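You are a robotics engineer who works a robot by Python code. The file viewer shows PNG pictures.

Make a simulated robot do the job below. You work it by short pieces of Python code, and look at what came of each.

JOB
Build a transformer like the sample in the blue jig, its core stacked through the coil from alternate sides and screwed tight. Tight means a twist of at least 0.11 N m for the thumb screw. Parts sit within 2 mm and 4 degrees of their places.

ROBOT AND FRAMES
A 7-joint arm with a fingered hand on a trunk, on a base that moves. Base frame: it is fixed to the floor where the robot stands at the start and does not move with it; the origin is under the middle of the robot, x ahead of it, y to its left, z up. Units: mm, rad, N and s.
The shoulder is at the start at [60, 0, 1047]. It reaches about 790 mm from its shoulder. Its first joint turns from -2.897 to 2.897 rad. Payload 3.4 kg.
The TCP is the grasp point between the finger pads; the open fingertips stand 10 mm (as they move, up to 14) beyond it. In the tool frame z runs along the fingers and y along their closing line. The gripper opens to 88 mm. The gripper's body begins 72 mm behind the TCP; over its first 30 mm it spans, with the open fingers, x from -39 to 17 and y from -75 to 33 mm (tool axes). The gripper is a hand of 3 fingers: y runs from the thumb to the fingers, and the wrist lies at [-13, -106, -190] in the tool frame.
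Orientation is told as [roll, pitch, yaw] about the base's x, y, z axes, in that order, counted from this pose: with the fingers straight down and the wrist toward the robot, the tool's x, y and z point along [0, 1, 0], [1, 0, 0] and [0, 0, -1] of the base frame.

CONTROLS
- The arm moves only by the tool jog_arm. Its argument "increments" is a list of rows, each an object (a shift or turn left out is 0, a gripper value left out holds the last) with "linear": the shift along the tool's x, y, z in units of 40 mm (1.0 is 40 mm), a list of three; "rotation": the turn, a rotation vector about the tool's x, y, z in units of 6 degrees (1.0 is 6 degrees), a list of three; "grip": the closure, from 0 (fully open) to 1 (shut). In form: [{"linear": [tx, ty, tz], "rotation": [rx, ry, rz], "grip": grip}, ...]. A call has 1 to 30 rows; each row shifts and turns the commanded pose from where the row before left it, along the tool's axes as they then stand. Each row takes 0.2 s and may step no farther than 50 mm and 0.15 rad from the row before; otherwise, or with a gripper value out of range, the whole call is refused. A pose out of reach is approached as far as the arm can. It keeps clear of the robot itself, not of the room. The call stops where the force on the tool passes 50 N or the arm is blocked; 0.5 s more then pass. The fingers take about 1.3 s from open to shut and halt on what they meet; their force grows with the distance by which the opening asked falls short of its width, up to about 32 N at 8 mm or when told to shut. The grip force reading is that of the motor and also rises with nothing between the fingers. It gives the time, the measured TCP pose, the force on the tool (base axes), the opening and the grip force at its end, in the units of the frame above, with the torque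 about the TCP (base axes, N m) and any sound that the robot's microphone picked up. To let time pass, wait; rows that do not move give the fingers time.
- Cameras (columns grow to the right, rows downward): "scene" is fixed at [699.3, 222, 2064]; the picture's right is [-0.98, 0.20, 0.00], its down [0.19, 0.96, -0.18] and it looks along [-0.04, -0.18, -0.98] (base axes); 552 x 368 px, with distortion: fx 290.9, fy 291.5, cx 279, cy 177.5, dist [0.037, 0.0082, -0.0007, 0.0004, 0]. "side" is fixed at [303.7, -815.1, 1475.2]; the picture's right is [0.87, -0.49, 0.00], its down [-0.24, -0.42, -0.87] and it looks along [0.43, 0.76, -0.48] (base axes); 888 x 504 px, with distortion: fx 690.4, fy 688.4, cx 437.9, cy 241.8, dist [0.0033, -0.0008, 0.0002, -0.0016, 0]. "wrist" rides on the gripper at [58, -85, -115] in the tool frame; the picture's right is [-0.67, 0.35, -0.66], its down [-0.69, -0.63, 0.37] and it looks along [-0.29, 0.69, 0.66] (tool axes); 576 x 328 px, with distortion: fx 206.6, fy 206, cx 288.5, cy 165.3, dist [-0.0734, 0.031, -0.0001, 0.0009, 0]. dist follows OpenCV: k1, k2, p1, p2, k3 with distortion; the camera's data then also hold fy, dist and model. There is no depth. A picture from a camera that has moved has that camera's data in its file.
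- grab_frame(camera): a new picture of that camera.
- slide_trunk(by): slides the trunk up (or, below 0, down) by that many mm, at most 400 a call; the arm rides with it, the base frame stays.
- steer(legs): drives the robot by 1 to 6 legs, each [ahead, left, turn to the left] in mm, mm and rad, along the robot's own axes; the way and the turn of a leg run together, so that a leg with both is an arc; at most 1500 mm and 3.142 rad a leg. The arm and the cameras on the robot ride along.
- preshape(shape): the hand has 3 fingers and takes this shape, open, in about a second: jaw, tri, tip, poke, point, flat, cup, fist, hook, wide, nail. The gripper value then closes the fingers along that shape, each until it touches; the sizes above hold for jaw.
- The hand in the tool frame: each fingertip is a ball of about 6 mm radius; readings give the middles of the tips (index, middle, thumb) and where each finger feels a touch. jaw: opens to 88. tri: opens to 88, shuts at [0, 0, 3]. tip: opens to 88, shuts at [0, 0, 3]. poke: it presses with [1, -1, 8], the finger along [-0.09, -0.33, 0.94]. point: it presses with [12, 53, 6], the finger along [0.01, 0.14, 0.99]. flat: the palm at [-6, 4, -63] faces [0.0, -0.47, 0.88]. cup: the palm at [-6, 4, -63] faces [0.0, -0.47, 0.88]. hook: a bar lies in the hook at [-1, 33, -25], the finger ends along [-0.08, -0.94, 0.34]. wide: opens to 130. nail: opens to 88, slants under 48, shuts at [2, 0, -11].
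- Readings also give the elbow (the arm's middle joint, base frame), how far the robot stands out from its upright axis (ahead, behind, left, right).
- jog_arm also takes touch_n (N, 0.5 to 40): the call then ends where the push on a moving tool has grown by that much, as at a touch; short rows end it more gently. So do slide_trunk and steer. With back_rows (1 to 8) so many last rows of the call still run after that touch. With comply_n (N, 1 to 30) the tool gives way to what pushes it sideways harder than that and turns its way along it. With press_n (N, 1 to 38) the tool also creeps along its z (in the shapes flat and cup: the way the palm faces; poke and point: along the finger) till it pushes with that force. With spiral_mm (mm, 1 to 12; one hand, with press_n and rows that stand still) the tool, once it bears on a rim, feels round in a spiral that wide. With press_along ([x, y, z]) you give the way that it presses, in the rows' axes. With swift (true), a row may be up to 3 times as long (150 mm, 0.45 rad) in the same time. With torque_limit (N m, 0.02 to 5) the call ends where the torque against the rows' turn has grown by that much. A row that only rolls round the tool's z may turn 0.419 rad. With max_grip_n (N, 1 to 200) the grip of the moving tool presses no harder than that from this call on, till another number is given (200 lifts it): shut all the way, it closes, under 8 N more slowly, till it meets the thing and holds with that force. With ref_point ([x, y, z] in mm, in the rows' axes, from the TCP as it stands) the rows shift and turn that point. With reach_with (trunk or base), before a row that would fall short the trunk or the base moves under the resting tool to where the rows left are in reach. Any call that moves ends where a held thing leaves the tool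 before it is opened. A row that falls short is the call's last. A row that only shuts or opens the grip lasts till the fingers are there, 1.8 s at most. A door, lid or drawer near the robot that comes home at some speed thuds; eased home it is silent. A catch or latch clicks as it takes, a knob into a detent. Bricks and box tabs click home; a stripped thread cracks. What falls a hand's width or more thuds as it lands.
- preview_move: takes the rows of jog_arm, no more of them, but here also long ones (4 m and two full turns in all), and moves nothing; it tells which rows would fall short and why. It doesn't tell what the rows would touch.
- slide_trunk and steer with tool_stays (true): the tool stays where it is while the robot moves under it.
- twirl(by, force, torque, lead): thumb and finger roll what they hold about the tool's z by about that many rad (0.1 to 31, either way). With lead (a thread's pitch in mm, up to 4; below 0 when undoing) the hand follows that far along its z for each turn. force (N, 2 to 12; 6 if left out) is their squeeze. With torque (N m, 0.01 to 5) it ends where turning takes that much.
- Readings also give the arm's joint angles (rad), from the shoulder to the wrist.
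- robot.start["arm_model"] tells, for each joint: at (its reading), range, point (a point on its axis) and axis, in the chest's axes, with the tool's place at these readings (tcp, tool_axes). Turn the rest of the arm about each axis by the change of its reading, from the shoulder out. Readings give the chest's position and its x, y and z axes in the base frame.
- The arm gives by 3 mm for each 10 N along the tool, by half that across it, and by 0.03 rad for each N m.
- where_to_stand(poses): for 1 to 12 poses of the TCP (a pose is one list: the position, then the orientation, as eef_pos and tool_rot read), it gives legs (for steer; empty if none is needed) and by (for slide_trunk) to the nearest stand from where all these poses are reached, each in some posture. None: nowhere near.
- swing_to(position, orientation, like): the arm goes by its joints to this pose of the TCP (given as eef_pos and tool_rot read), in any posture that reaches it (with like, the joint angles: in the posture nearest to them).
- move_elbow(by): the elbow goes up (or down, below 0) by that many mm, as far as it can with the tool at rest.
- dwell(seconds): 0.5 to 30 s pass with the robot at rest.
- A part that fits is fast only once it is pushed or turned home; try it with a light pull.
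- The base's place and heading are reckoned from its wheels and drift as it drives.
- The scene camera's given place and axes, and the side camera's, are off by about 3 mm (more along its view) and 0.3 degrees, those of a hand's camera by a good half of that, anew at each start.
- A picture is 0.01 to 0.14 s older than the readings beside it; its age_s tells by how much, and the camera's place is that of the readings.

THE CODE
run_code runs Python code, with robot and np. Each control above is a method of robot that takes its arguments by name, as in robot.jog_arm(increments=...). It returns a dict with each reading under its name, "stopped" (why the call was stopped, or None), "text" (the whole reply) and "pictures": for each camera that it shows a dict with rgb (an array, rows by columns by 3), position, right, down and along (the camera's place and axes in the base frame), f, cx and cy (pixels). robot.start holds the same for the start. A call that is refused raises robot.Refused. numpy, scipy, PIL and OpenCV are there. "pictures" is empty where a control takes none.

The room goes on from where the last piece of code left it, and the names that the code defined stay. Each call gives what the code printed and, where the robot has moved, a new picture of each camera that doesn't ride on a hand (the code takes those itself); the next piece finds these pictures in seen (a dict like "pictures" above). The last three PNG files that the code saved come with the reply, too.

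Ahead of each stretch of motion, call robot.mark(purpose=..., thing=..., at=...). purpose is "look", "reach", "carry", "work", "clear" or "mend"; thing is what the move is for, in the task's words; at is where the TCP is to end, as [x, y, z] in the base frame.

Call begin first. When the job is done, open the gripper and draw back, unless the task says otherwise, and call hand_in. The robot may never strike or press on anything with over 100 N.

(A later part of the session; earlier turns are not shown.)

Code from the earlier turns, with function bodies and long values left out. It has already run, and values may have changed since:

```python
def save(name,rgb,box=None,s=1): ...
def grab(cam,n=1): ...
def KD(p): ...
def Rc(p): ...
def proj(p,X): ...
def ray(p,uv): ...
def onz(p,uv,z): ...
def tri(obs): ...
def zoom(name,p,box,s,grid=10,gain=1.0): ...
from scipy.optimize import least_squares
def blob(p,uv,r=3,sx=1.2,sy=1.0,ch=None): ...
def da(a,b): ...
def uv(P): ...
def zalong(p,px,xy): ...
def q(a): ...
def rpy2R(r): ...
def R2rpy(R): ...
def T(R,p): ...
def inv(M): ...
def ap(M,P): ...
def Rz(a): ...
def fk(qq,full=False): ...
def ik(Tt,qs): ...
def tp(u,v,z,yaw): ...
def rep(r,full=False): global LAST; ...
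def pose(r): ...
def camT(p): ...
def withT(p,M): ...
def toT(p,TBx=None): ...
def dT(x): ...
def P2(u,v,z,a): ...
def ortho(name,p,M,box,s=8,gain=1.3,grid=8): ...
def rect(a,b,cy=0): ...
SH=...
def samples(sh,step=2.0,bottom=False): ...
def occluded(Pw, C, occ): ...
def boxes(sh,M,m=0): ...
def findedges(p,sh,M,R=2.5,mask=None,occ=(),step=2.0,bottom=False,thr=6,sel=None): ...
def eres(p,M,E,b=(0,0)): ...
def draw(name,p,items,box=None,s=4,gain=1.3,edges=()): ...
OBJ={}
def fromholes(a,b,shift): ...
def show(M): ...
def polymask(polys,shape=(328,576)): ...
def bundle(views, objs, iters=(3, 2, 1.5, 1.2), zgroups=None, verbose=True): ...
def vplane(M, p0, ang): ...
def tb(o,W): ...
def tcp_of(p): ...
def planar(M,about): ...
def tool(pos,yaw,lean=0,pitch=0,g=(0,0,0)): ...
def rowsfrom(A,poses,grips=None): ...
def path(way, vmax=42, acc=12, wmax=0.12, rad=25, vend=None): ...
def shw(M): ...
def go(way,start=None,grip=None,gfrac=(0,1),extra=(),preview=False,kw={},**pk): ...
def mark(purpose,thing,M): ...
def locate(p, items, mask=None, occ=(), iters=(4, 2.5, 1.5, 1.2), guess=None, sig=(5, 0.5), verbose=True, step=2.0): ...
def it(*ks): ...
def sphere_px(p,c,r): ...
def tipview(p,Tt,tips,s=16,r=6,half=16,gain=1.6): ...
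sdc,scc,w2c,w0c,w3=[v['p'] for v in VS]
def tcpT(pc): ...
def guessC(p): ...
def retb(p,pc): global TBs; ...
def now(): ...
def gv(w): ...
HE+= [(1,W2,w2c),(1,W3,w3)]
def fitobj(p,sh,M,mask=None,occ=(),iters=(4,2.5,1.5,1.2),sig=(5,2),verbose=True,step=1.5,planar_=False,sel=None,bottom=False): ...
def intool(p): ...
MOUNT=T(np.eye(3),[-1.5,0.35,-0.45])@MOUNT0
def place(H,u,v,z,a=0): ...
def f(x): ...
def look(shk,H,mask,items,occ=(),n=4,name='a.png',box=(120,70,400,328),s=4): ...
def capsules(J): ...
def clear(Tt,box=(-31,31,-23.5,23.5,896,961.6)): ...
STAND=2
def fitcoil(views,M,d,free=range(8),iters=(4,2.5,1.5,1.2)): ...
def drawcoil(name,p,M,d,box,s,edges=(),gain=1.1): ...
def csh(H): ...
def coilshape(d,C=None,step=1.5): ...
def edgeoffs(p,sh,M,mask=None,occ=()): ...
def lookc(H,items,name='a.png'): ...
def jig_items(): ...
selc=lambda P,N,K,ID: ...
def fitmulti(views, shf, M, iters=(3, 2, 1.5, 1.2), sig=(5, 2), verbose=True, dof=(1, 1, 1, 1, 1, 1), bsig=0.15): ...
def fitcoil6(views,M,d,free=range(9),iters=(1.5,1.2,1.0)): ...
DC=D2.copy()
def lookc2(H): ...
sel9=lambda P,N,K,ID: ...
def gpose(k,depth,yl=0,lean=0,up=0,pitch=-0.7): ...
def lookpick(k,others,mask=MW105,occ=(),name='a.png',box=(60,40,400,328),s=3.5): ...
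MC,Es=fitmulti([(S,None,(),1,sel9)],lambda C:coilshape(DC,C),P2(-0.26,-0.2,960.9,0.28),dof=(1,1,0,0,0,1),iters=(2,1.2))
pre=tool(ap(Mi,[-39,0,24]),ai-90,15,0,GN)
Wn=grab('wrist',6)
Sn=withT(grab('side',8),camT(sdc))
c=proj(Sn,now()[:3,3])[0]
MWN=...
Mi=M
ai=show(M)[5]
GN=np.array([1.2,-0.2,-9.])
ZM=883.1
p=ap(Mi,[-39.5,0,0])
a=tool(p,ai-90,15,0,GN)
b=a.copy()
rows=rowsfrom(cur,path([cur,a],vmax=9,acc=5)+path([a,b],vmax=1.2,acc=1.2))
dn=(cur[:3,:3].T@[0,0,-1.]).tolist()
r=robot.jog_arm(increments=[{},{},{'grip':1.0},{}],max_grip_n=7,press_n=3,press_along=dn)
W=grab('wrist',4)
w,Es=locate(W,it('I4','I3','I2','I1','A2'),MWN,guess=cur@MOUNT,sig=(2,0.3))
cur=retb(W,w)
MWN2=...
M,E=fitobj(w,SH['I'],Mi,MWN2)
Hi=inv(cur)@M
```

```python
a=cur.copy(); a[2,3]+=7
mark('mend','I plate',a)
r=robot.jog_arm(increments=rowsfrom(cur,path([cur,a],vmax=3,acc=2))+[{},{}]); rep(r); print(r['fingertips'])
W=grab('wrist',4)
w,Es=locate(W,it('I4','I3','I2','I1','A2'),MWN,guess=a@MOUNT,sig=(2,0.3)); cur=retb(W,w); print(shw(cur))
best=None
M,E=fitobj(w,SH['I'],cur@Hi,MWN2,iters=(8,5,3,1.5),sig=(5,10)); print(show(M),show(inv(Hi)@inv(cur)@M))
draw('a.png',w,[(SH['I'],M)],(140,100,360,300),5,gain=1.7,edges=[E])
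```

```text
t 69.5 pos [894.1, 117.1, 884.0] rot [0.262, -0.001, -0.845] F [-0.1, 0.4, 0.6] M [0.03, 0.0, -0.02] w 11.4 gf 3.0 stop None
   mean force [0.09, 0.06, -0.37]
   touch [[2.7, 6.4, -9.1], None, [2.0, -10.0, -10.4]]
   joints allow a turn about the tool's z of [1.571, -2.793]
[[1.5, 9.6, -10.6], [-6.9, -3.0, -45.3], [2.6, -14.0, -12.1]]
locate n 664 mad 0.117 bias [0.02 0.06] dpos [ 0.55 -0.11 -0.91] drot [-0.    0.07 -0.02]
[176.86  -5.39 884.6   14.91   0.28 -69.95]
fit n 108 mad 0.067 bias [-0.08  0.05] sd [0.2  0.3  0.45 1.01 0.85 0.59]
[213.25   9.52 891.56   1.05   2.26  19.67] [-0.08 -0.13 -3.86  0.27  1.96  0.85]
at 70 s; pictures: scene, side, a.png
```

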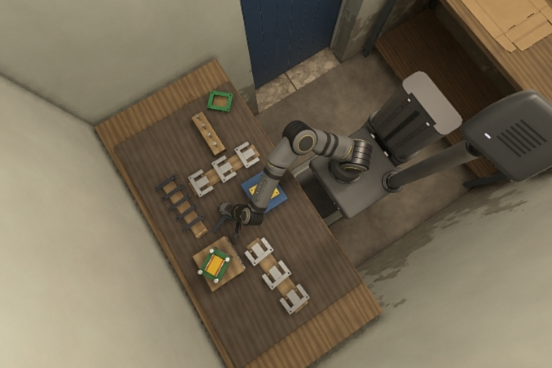

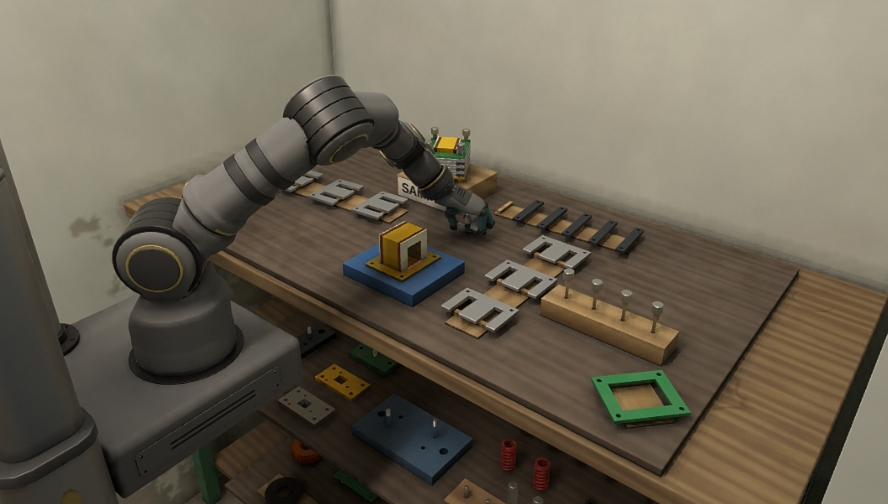

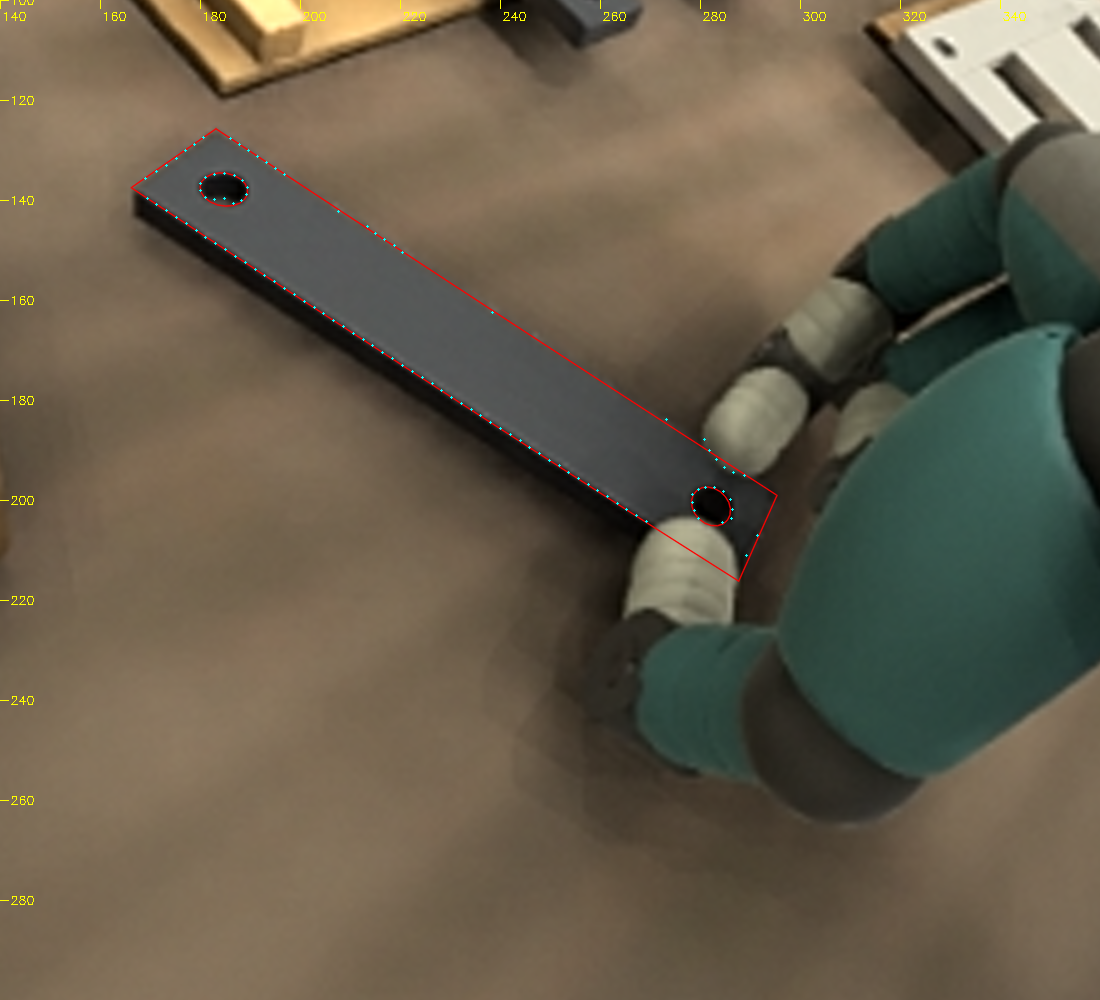

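```python
a=cur.copy(); a[2,3]-=3.5
Mi=P2(213.4,9.6,888.9,19.5)
p=ap(Mi,[0,0,0]); p[2]=ZM+4.5+3
GN=np.array([1.2,-1.0,-9.])
b=tool(p,19.5-90,15,0,GN)
mark('mend','I plate',b)
rows=rowsfrom(cur,[a])+[{'grip':1-30/88}]+rowsfrom(a,path([a,b],vmax=14,acc=6))
r=robot.jog_arm(increments=rows); rep(r)
W=grab('wrist',4)
w,Es=locate(W,it('I4','I3','I2','I1','A2'),MWN,guess=b@MOUNT,sig=(2,0.3)); cur=retb(W,w); print(shw(cur),shw(b))
M,E=fitobj(w,SH['I'],Mi,MWN,planar_=True,iters=(5,3,1.5)); print(show(M)); Mi=M; print(ap(inv(Mi)@cur,GN))
draw('a.png',w,[(SH['I'],M)],(180,100,400,300),5,gain=1.7,edges=[E])
```

```text
t 72.2 pos [923.9, 144.1, 880.5] rot [0.264, -0.009, -0.855] F [0.8, -0.2, -0.1] M [-0.01, 0.03, -0.01] w 30.4 gf 0.1 stop None
   joints allow a turn about the tool's z of [1.047, -2.618]
locate n 571 mad 0.083 bias [0.02 0.08] dpos [ 0.33  0.76 -0.31] drot [-0.15 -0.04 -0.01]
[215.24   9.47 881.52  14.99  -0.15 -70.51] [214.84   9.05 881.6   15.     0.   -70.5 ]
fit n 68 mad 0.064 bias [0.   0.01] sd [   0.1     0.07 1000.    570.    570.      0.16]
[213.52   9.65 888.9    0.     0.    19.39]
[0.4  0.29 1.62]
at 72 s; pictures: scene, side, a.png
```

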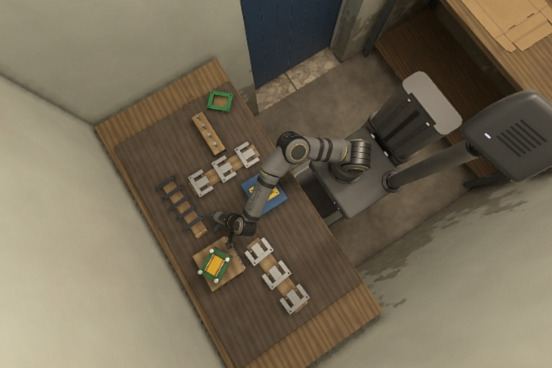

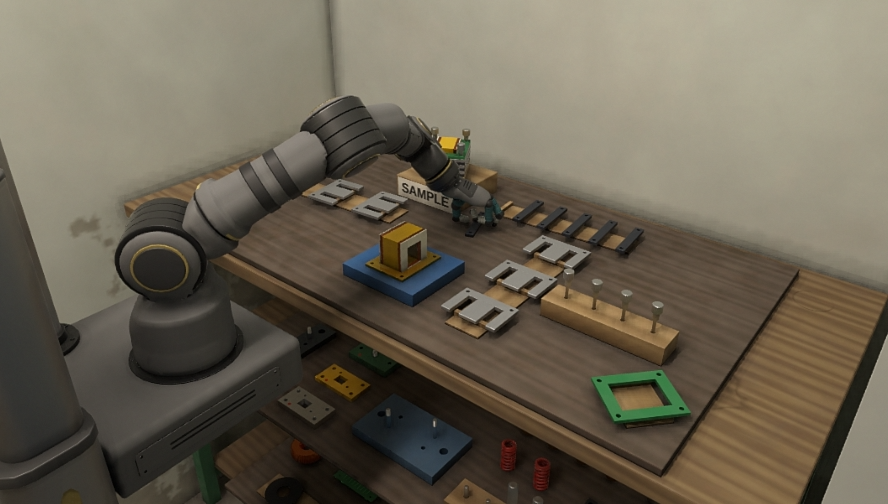

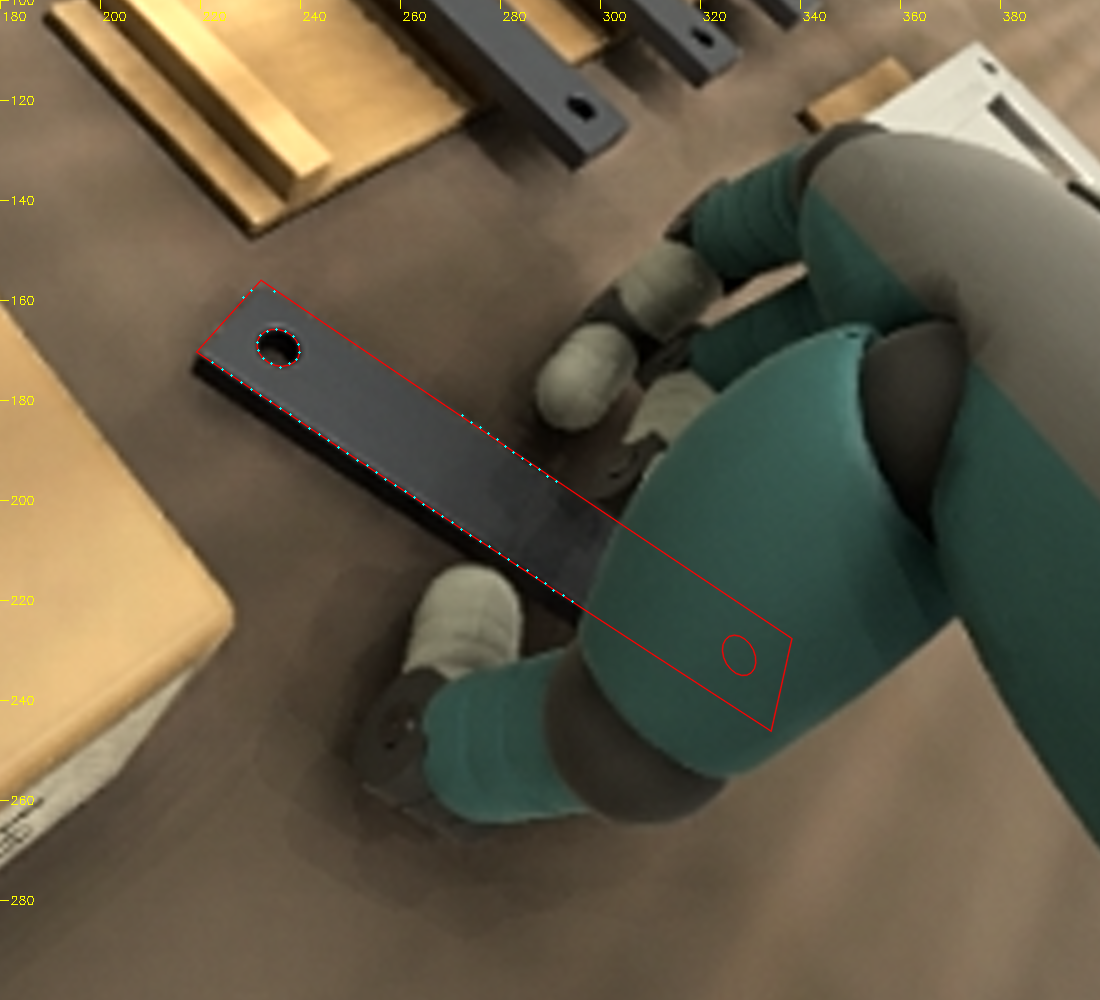

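```python
a=cur.copy(); a[:3,3]+=Mi[:3,0]*0.6+[0,0,-2.2]
dn=(cur[:3,:3].T@[0,0,-1.]).tolist()
r=robot.jog_arm(increments=rowsfrom(cur,[a])+[{},{},{'grip':1.0},{}],max_grip_n=5,press_n=3,press_along=dn); rep(r); print(r['fingertips'])
W=grab('wrist',4)
w,Es=locate(W,it('I4','I3','I2','I1','A2'),MWN,guess=a@MOUNT,sig=(2,0.3)); cur=retb(W,w); print(shw(cur))
M,E=fitobj(w,SH['I'],Mi,MWN2,planar_=True); print(show(inv(Mi)@M)); Hi=inv(cur)@M
print([None if t is None else ap(inv(Hi),t) for t in r['touch']])
a=cur.copy(); a[2,3]+=8
r=robot.jog_arm(increments=rowsfrom(cur,path([cur,a],vmax=4,acc=3))+[{},{}]); rep(r); print(r['fingertips'])
W=grab('wrist',4)
w,Es=locate(W,it('I4','I3','I2','I1','A2'),MWN,guess=a@MOUNT,sig=(2,0.3)); cur=retb(W,w); print(shw(cur))
S=withT(grab('side',6),camT(sdc))
M,Es=fitmulti([(w,MWN2,(),1,None),(S,None,(),1,lambda P,N,K,ID:P[:,0]<-22)],SH['I'],cur@Hi,iters=(4,3,1.5),sig=(3,5)); print(show(M),show(inv(Hi)@inv(cur)@M))
draw('a.png',w,[(SH['I'],M)],(180,100,400,300),5,gain=1.7,edges=[Es[0]])
draw('b.png',S,[(SH['I'],M)],(440,180,530,250),10,gain=2,edges=[Es[1]])
```

```text
t 73.8 pos [923.2, 146.3, 877.5] rot [0.265, -0.005, -0.855] F [-0.4, 0.0, 4.3] M [0.03, 0.02, -0.03] w 14.8 gf 0.0 stop None
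   mean force [-1.31, 0.15, 3.43]
   touch [[0.7, 7.4, -7.2], None, [-0.6, -13.4, -6.9]]
   joints allow a turn about the tool's z of [1.047, -2.618]
[[2.5, 10.5, -10.3], [-6.7, -3.8, -39.5], [1.8, -16.4, -11.6]]
locate n 586 mad 0.079 bias [0.02 0.05] dpos [-0.31  0.85 -0.16] drot [ 0.07 -0.07  0.02]
[215.68  10.68 879.06  15.08  -0.11 -70.49]
fit n 16 mad 0.259 bias [0.07 0.01] sd [   0.2     0.25 1000.    570.    570.      0.49]
[ 0.66  3.88  0.    0.    0.   -7.64]
[array([  1.99, -10.84,  -2.69]), None, array([-1.98,  9.61, -3.36])]
t 75.0 pos [923.9, 144.2, 884.6] rot [0.264, -0.007, -0.855] F [-0.7, -0.9, -1.0] M [0.01, 0.02, -0.01] w 11.3 gf 3.5 stop None
   mean force [-0.23, 0.2, -0.58]
   touch [[-0.9, 5.9, -6.6], None, [-1.3, -9.6, -5.0]]
   joints allow a turn about the tool's z of [1.047, -2.618]
[[2.1, 10.1, -10.3], [-7.1, -3.1, -44.8], [1.9, -14.5, -11.2]]
locate n 556 mad 0.08 bias [0.01 0.07] dpos [ 0.6  -0.52 -2.11] drot [-0.06  0.08 -0.11]
[215.93  10.01 885.04  14.98  -0.14 -70.6 ]
fitmulti [(28, 0.258), (27, 0.152)] bias [ 0.03  0.01 -0.02  0.  ]
[211.55  11.92 895.81  17.4   -1.58  21.04] [-1.74 -0.62  0.93 17.42 -1.68  9.4 ]
at 75 s; pictures: scene, side, a.png, b.png
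```

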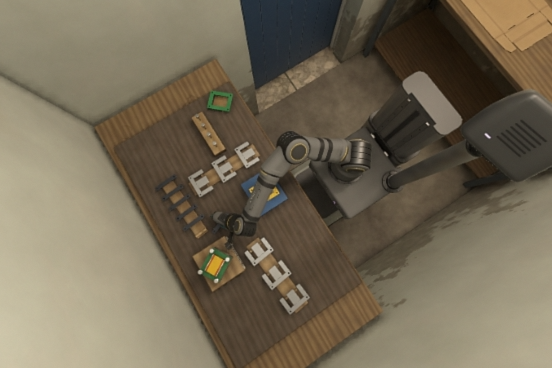

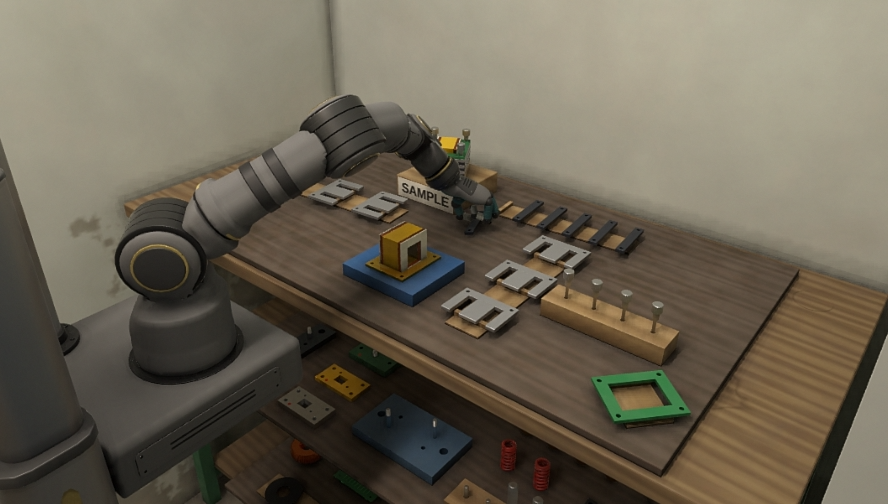

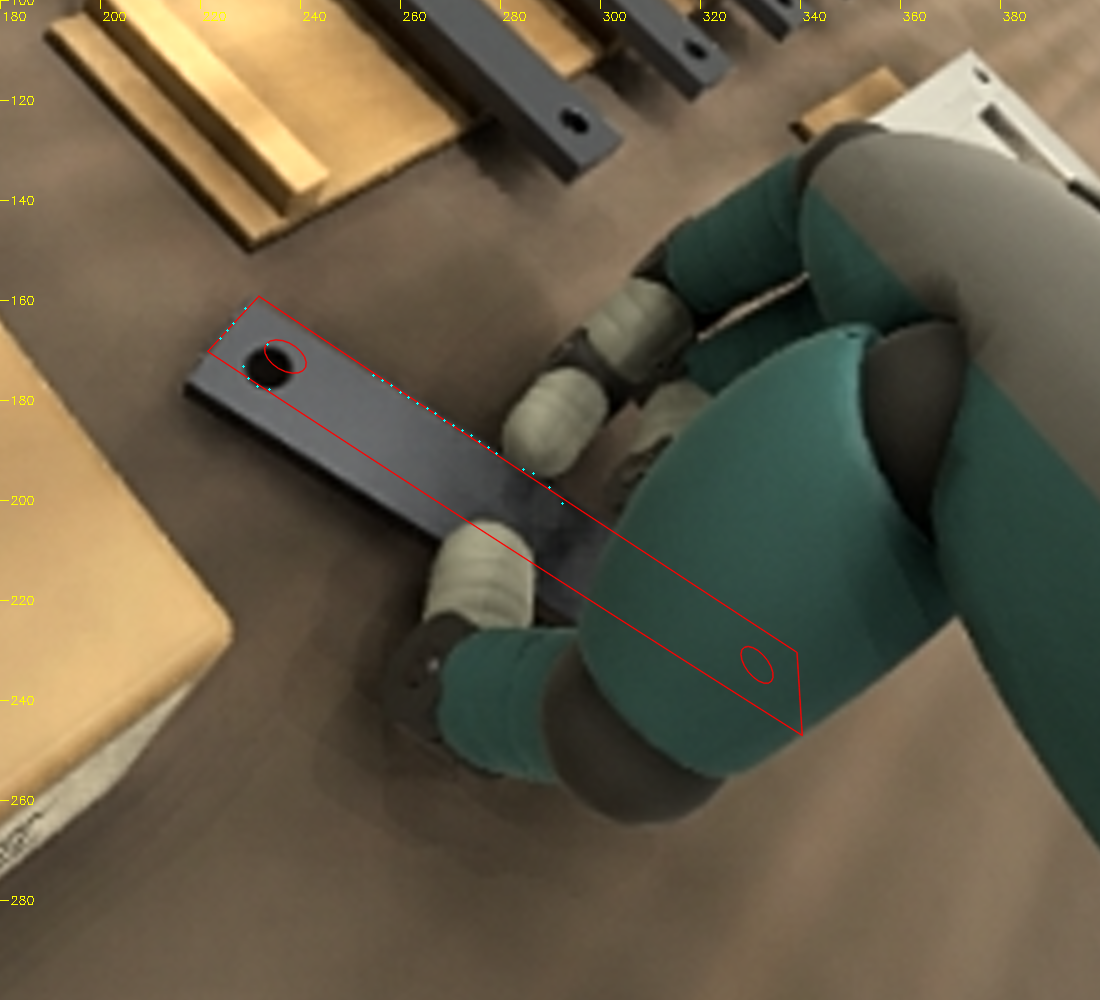

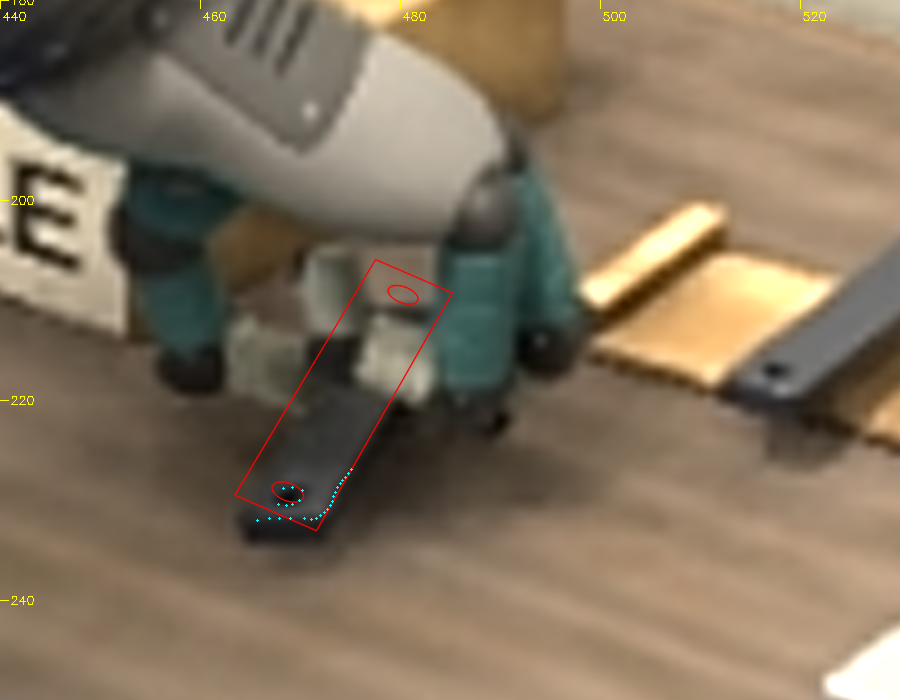

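```python
M0=P2(213.0,11.5,891,20)
def f(x):
    M=M0@dT(x*[1,1,1,.01,.01,.01]); return np.r_[(proj(w,ap(M,[[40,0,0],[48,8,0]]))-[(233.7,173.2),(216.8,176.3)]).ravel(),(proj(S,ap(M,[[-40,0,0]]))-[(469.3,229.7)]).ravel(),x*0.05]
M=M0@dT(least_squares(f,np.zeros(6)).x*[1,1,1,.01,.01,.01])
M,Es=fitmulti([(w,MWN2,(),1,None),(S,None,(),1,lambda P,N,K,ID:P[:,0]<-22)],SH['I'],M,iters=(2,1.5),sig=(3,3)); print(show(M)); Hi=inv(cur)@M
print([None if t is None else ap(inv(Hi),t) for t in r['touch']],ap(inv(Hi),r['fingertips']))
draw('a.png',w,[(SH['I'],M)],(180,100,400,300),5,gain=1.7,edges=[Es[0]])
```

```text
fitmulti [(77, 0.08), (38, 0.125)] bias [-0.26 -0.1   0.06 -0.01]
[212.83  11.89 892.01 -10.76   1.26  20.52]
[array([-0.42, -8.37, -2.43]), None, array([-0.06,  7.16, -1.18])] [[  1.34 -13.34   1.11]
 [-16.88  -5.66  33.64]
 [  1.38  10.69   6.44]]
at 75 s; pictures: a.png
```

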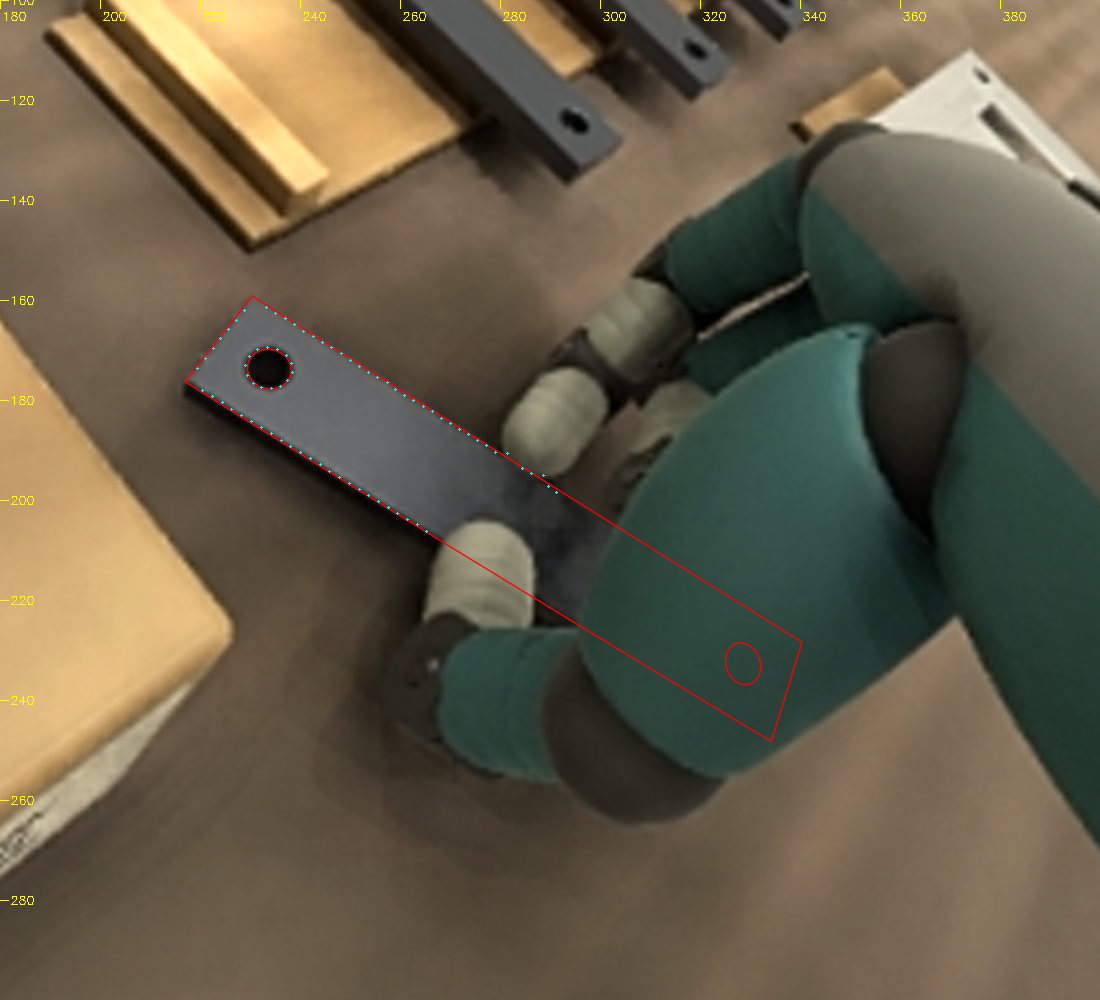

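```python
a=cur.copy(); a[:3,3]+=[0,0,-3.0]; b=a.copy(); b[:3,3]+=[0,0,-2.5]
r=robot.jog_arm(increments=rowsfrom(cur,[a])+[{'grip':1-24/88}]+rowsfrom(a,[b])); rep(r)
r=robot.jog_arm(increments=[{},{},{'grip':1.0},{},{},{},{},{},{}],max_grip_n=6,press_n=2.5,press_along=dn); rep(r); print(r['fingertips'])
W=grab('wrist',4)
w,Es=locate(W,it('I4','I3','I2','I1','A2'),MWN,guess=b@MOUNT,sig=(2,0.3)); cur=retb(W,w); print(shw(cur))
M,E=fitobj(w,SH['I'],P2(213,11.5,889.2,20.3),MWN2,iters=(4,3,2,1.2),sig=(2,3)); print(show(M)); Hi=inv(cur)@M
print([None if t is None else ap(inv(Hi),t) for t in r['touch']],ap(inv(Hi),r['fingertips']))
draw('a.png',w,[(SH['I'],M)],(180,100,400,300),5,gain=1.7,edges=[E])
```

```text
t 77.0 pos [924.6, 145.3, 878.3] rot [0.264, -0.007, -0.855] F [1.3, -0.4, 0.2] M [0.0, 0.0, 0.0] w 23.7 gf 0.0 stop None
   touch [[-2.1, 15.7, -3.8], None, None]
   joints allow a turn about the tool's z of [1.047, -2.618]
t 79.7 pos [923.5, 145.0, 876.6] rot [0.265, -0.007, -0.855] F [-0.7, 0.3, 3.3] M [-0.04, 0.01, 0.03] w 11.4 gf 5.6 stop None
   mean force [-0.32, 0.16, 2.05]
   touch [[0.2, 5.4, -7.6], None, [1.0, -10.0, -8.6]]
   joints allow a turn about the tool's z of [1.047, -2.618]
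[[3.5, 10.0, -10.3], [-6.7, -2.0, -48.0], [2.3, -14.5, -11.9]]
locate n 590 mad 0.073 bias [0.02 0.05] dpos [-0.51  0.27 -0.84] drot [-0.01 -0.07  0.05]
[215.66  10.26 878.73  15.05  -0.18 -70.55]
fit n 52 mad 0.06 bias [-0.01 -0.03] sd [0.21 1.04 1.5  1.41 1.56 1.05]
[213.7   12.05 889.18   0.17   0.37  20.78]
[array([-0.69, -7.72, -3.02]), None, array([ 0.18,  7.67, -1.94])] [[  1.67 -12.35   0.49]
 [-17.9    0.31  34.04]
 [  0.66  12.18   1.56]]
at 80 s; pictures: scene, side, a.png
```

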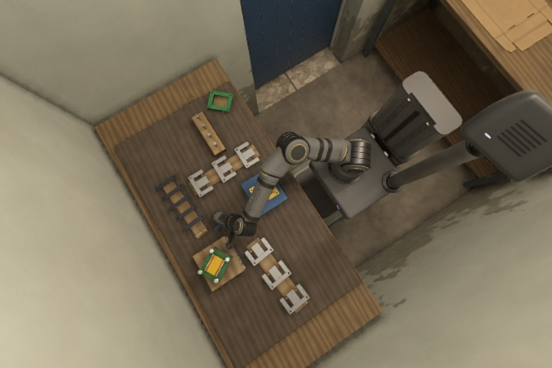

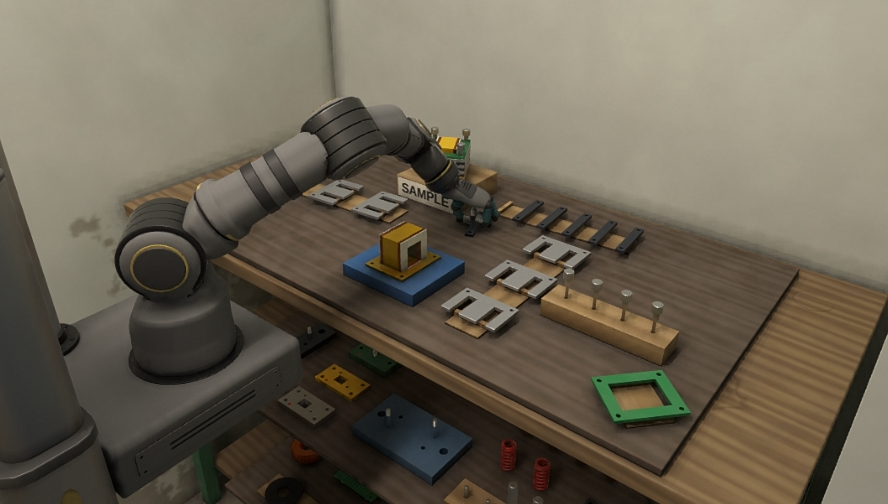

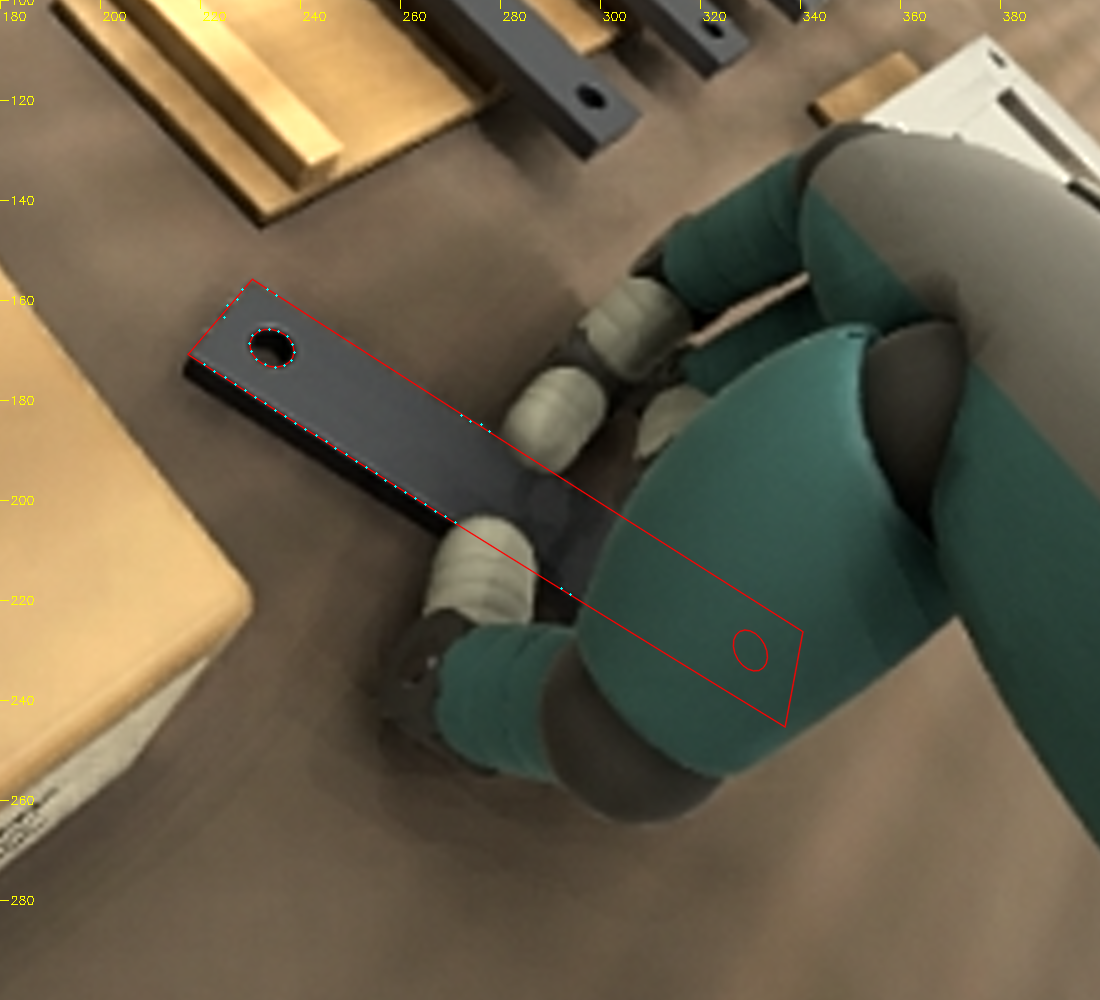

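```python
up=cur.copy(); up[2,3]+=8
tg=place(Hi,135,30,899,8)
mark('mend','I plate',tg)
r=go([up,tg],start=cur,vmax=16,acc=4,rad=5); print(r['fingertips'])
W=grab('wrist',4); S=withT(grab('side',6),camT(sdc))
w,Es=locate(W,it('I4','I3','I2','I1','A2','A1'),MWN2,guess=tg@MOUNT,sig=(2,0.3)); cur=retb(W,w); print(shw(cur))
M,Es=fitmulti([(w,MWN2,(),1,None),(S,None,(),1,lambda P,N,K,ID:P[:,0]<-22)],SH['I'],cur@Hi,iters=(3,2,1.5),sig=(3,3)); print(show(M),show(inv(Hi)@inv(cur)@M))
draw('a.png',w,[(SH['I'],M)],(180,100,400,300),5,gain=1.7,edges=[Es[0]])
draw('b.png',S,[(SH['I'],M)],(400,180,500,260),10,gain=2,edges=[Es[1]])
```

```text
t 82.1 pos [845.0, 131.9, 886.9] rot [0.281, -0.011, -1.07] F [0.6, 1.0, -0.3] M [-0.02, 0.0, 0.0] w 10.3 gf 5.7 stop None
   touch [[-1.1, 5.7, -6.0], None, [-1.1, -10.3, -6.2]]
   joints allow a turn about the tool's z of [1.222, -3.142]
  now [136.02  26.54 887.82  15.9   -0.35 -82.97] err [-0.57 -1.25 -0.74] q [-2.37 -0.88 -2.05  1.83 -1.62  1.31  2.52] tips [[3.5, 10.0, -10.3], [-6.7, -2.0, -48.0], [2.3, -14.5, -11.9]]
[[3.5, 10.0, -10.3], [-6.7, -2.0, -48.0], [2.3, -14.5, -11.9]]
locate n 858 mad 0.126 bias [0.06 0.05] dpos [-1.55 -0.08 -0.47] drot [-0.   -0.44  0.4 ]
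[136.62  27.62 887.99  15.86  -0.4  -82.94]
fitmulti [(81, 0.071), (38, 0.091)] bias [-0.07 -0.06  0.05 -0.05]
[134.99  30.05 895.21  -7.31   1.64   7.49] [ 0.07  0.22 -3.2  -7.25  2.07 -0.91]
at 82 s; pictures: scene, side, a.png, b.png
```

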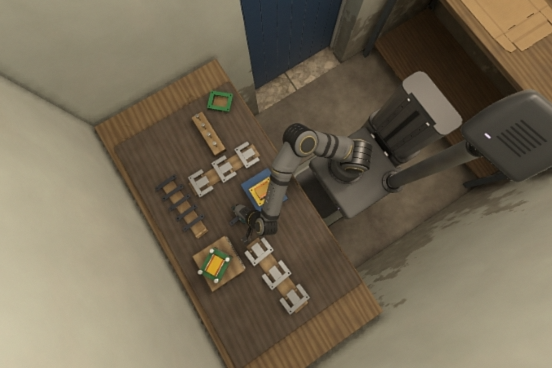

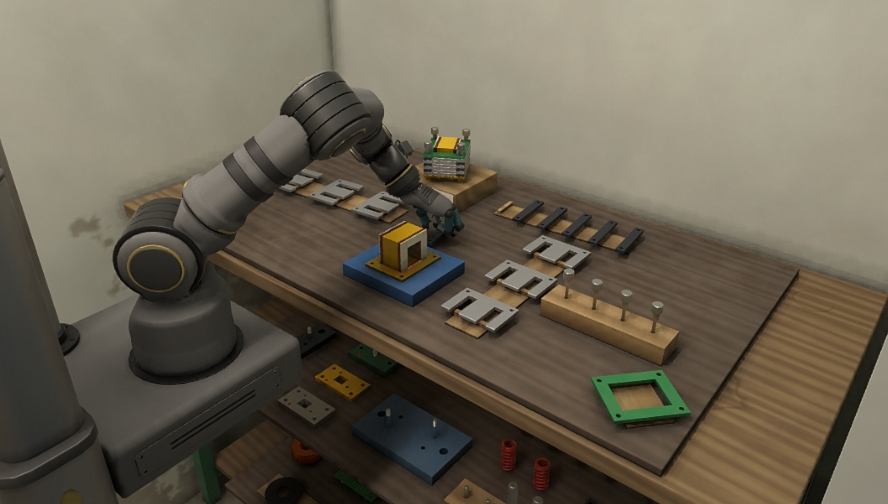

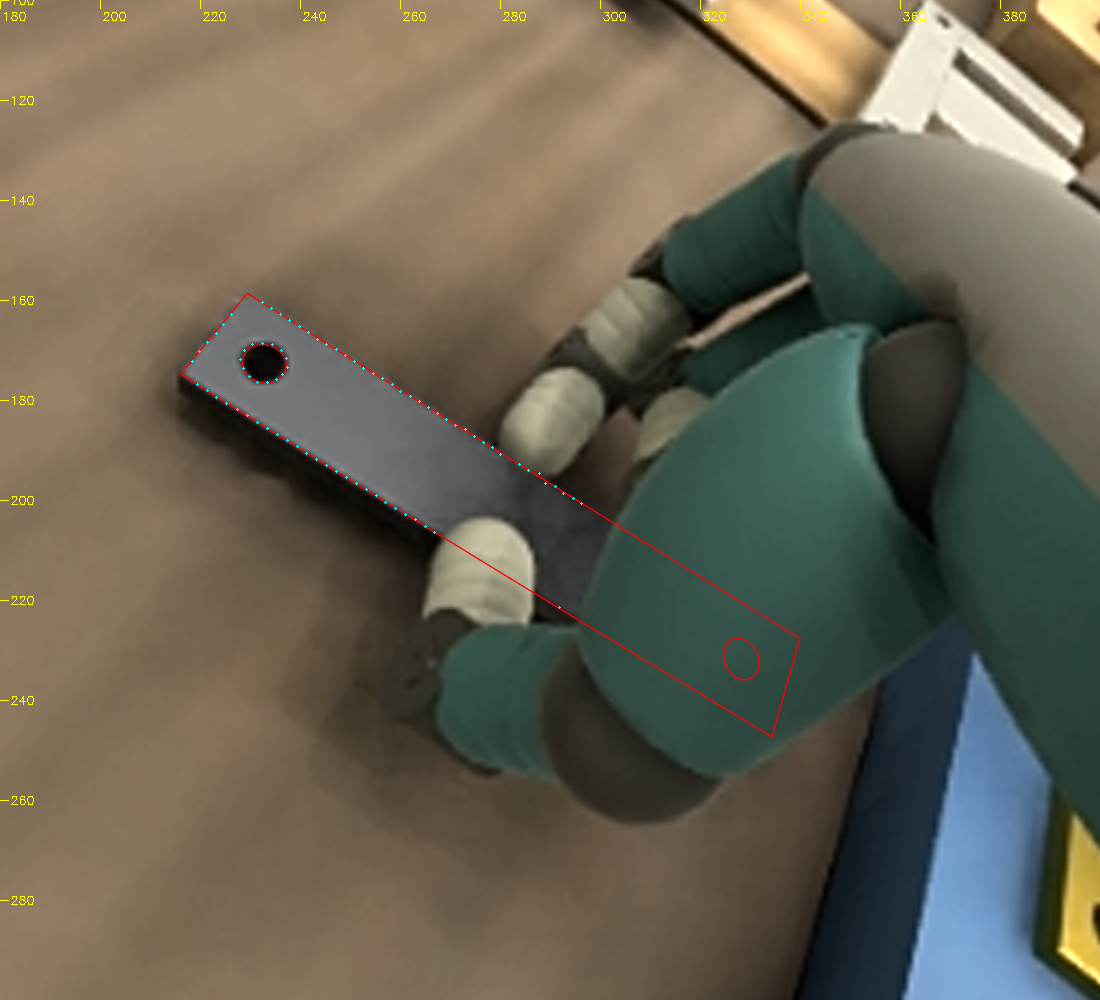

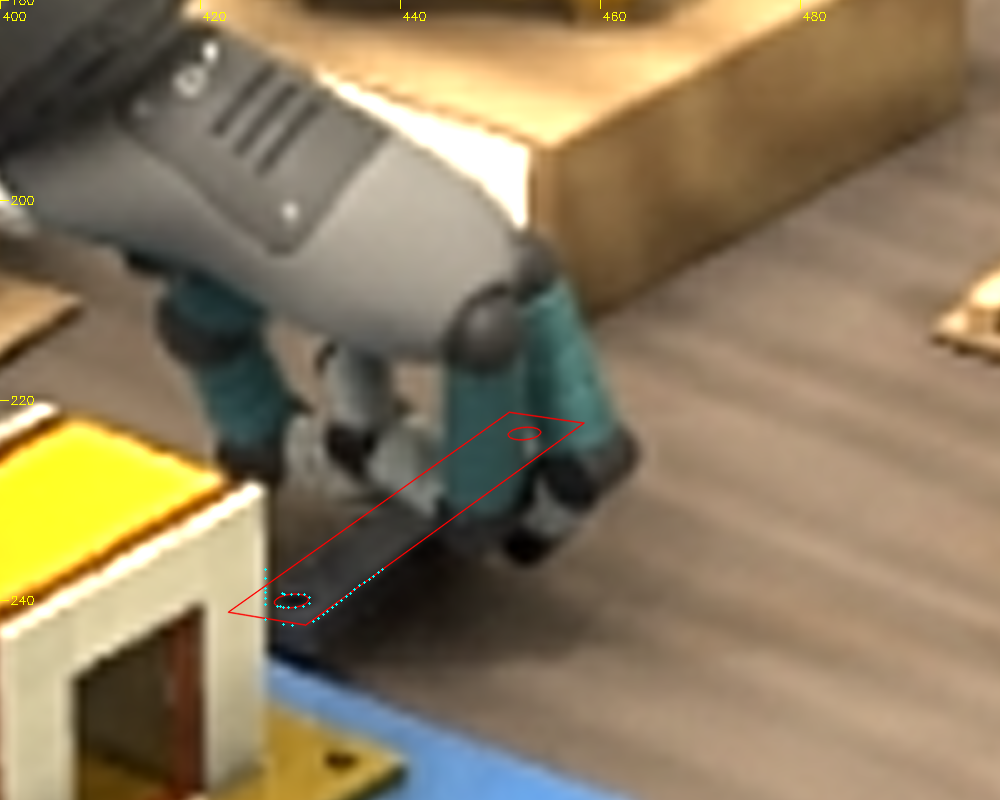

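```python
Hi=inv(cur)@M
Hl=inv(cur)@P2(*show(M)[:3],show(M)[5])   # level stand-in
a=cur.copy(); a[2,3]+=16
way=[place(Hl,125,55,915,4),place(Hl,95,86,921,0),place(Hl,-46,86,921,0),place(Hl,-42,36,920.5,0)]
go(way,start=cur,vmax=20,acc=4,rad=14,preview=True)
ch=T(Rz(np.radians(0.07)),[-400.4,89.7,1051])
qq=np.array(r['joint angles'])
for Tt in way:
    qq,e=ik(inv(ch)@Tt,qq); print(qq,round(e,2),ap(ch,fk(qq,True)[1][3]))
```

```text
19 every row is in reach
fingertips at the last pose, as now bent (base frame): [[680.0, 63.0, 922.0], [657.0, 68.0, 956.0], [670.0, 85.0, 924.0]]
[-2.41 -0.84 -2.    1.84 -1.54  1.41  2.59] 0.0 [-167.62  -21.86 1213.69]
[-2.46 -0.8  -1.95  1.91 -1.45  1.49  2.72] 0.0 [-168.47   -9.08 1222.56]
[-2.47  0.03 -2.06  2.47 -0.86  0.95  2.69] 0.0 [-315.55  108.87 1310.81]
[-2.38  0.1  -2.18  2.52 -0.92  0.81  2.57] 0.0 [-324.8   113.96 1311.09]
at 82 s; pictures: scene, side
```

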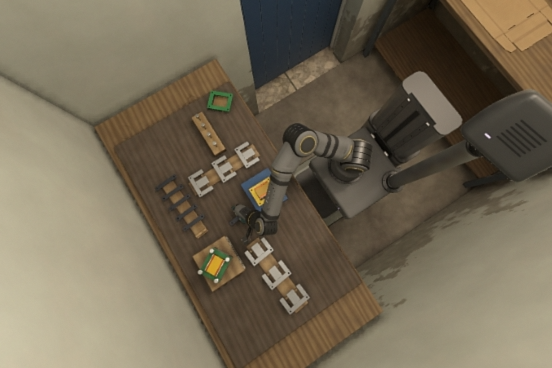

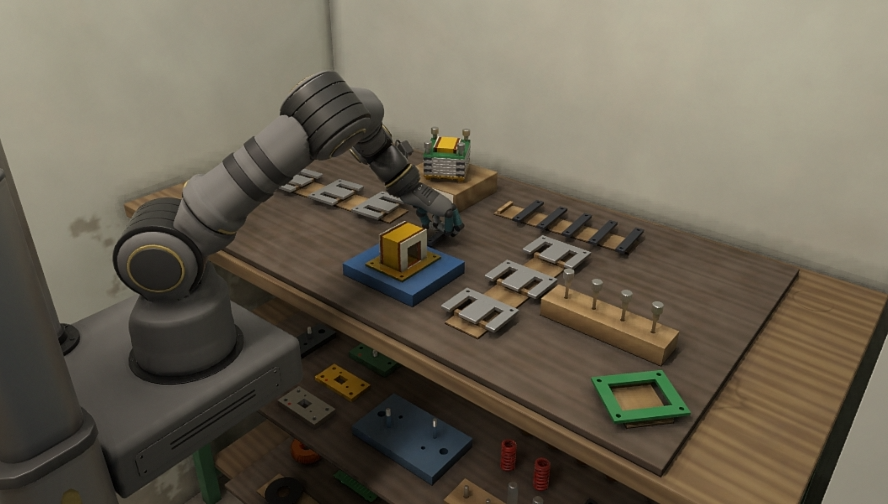

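```python
mark('mend','I plate',way[-1])
r=go(way,start=cur,vmax=20,acc=4,rad=14); print(r['fingertips'])
COCC=boxes(coilshape(DC),MC,0.8)
W=grab('wrist',4); S=withT(grab('side',6),camT(sdc))
g=way[-1]@MOUNT
w,Es=locate(W,it('J','Y','A0','A1','A2'),MWN2,occ=COCC+boxes(SH['I'],way[-1]@Hi,3),guess=g,sig=(3,0.5),iters=(6,4,2.5,1.5,1.2)); cur=retb(W,w); print(shw(cur)); HE.append((STAND,W,w))
M,Es2=fitmulti([(w,MWN2,COCC,1,None),(S,None,COCC,1,lambda P,N,K,ID:P[:,0]<-22)],SH['I'],cur@Hi,iters=(3,2,1.5),sig=(3,3)); print(show(M),show(inv(Hi)@inv(cur)@M))
draw('a.png',w,[(SH['I'],M)]+it('J','Y'),(140,60,400,300),4.5,gain=1.5,edges=[Es2[0]]+Es)
draw('b.png',S,[(SH['I'],M)],(330,200,440,290),10,gain=2,edges=[Es2[1]])
```

```text
t 86.1 pos [675.5, 72.9, 910.6] rot [0.278, -0.008, -1.202] F [0.9, 0.0, -0.4] M [-0.02, 0.03, -0.03] w 10.3 gf 5.9 stop None
   touch [[-1.3, 5.4, -5.5], None, [-1.6, -10.1, -5.5]]
   joints allow a turn about the tool's z of [1.047, 0.0]
  now [-39.97  34.12 913.06  15.85  -0.25 -90.55] err [ 0.74  0.74 -0.22] q [-1.74 -0.59 -1.45  2.51 -1.39  1.35  2.83] tips [[3.5, 10.0, -10.3], [-6.7, -2.0, -48.0], [2.3, -14.5, -11.9]]
[[3.5, 10.0, -10.3], [-6.7, -2.0, -48.0], [2.3, -14.5, -11.9]]
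locate n 754 mad 0.094 bias [0.13 0.01] dpos [ 0.19 -0.17 -0.41] drot [ 0.15  0.01 -0.15]
[-40.77  33.61 912.65  15.84  -0.24 -90.57]
fitmulti [(82, 0.065), (50, 0.105)] bias [-0.08 -0.16 -0.26  0.12]
[-41.94  36.61 920.36  -6.96   1.11   1.09] [ 0.1   0.34  0.54  0.16 -0.69  1.16]
at 86 s; pictures: scene, side, a.png, b.png
```

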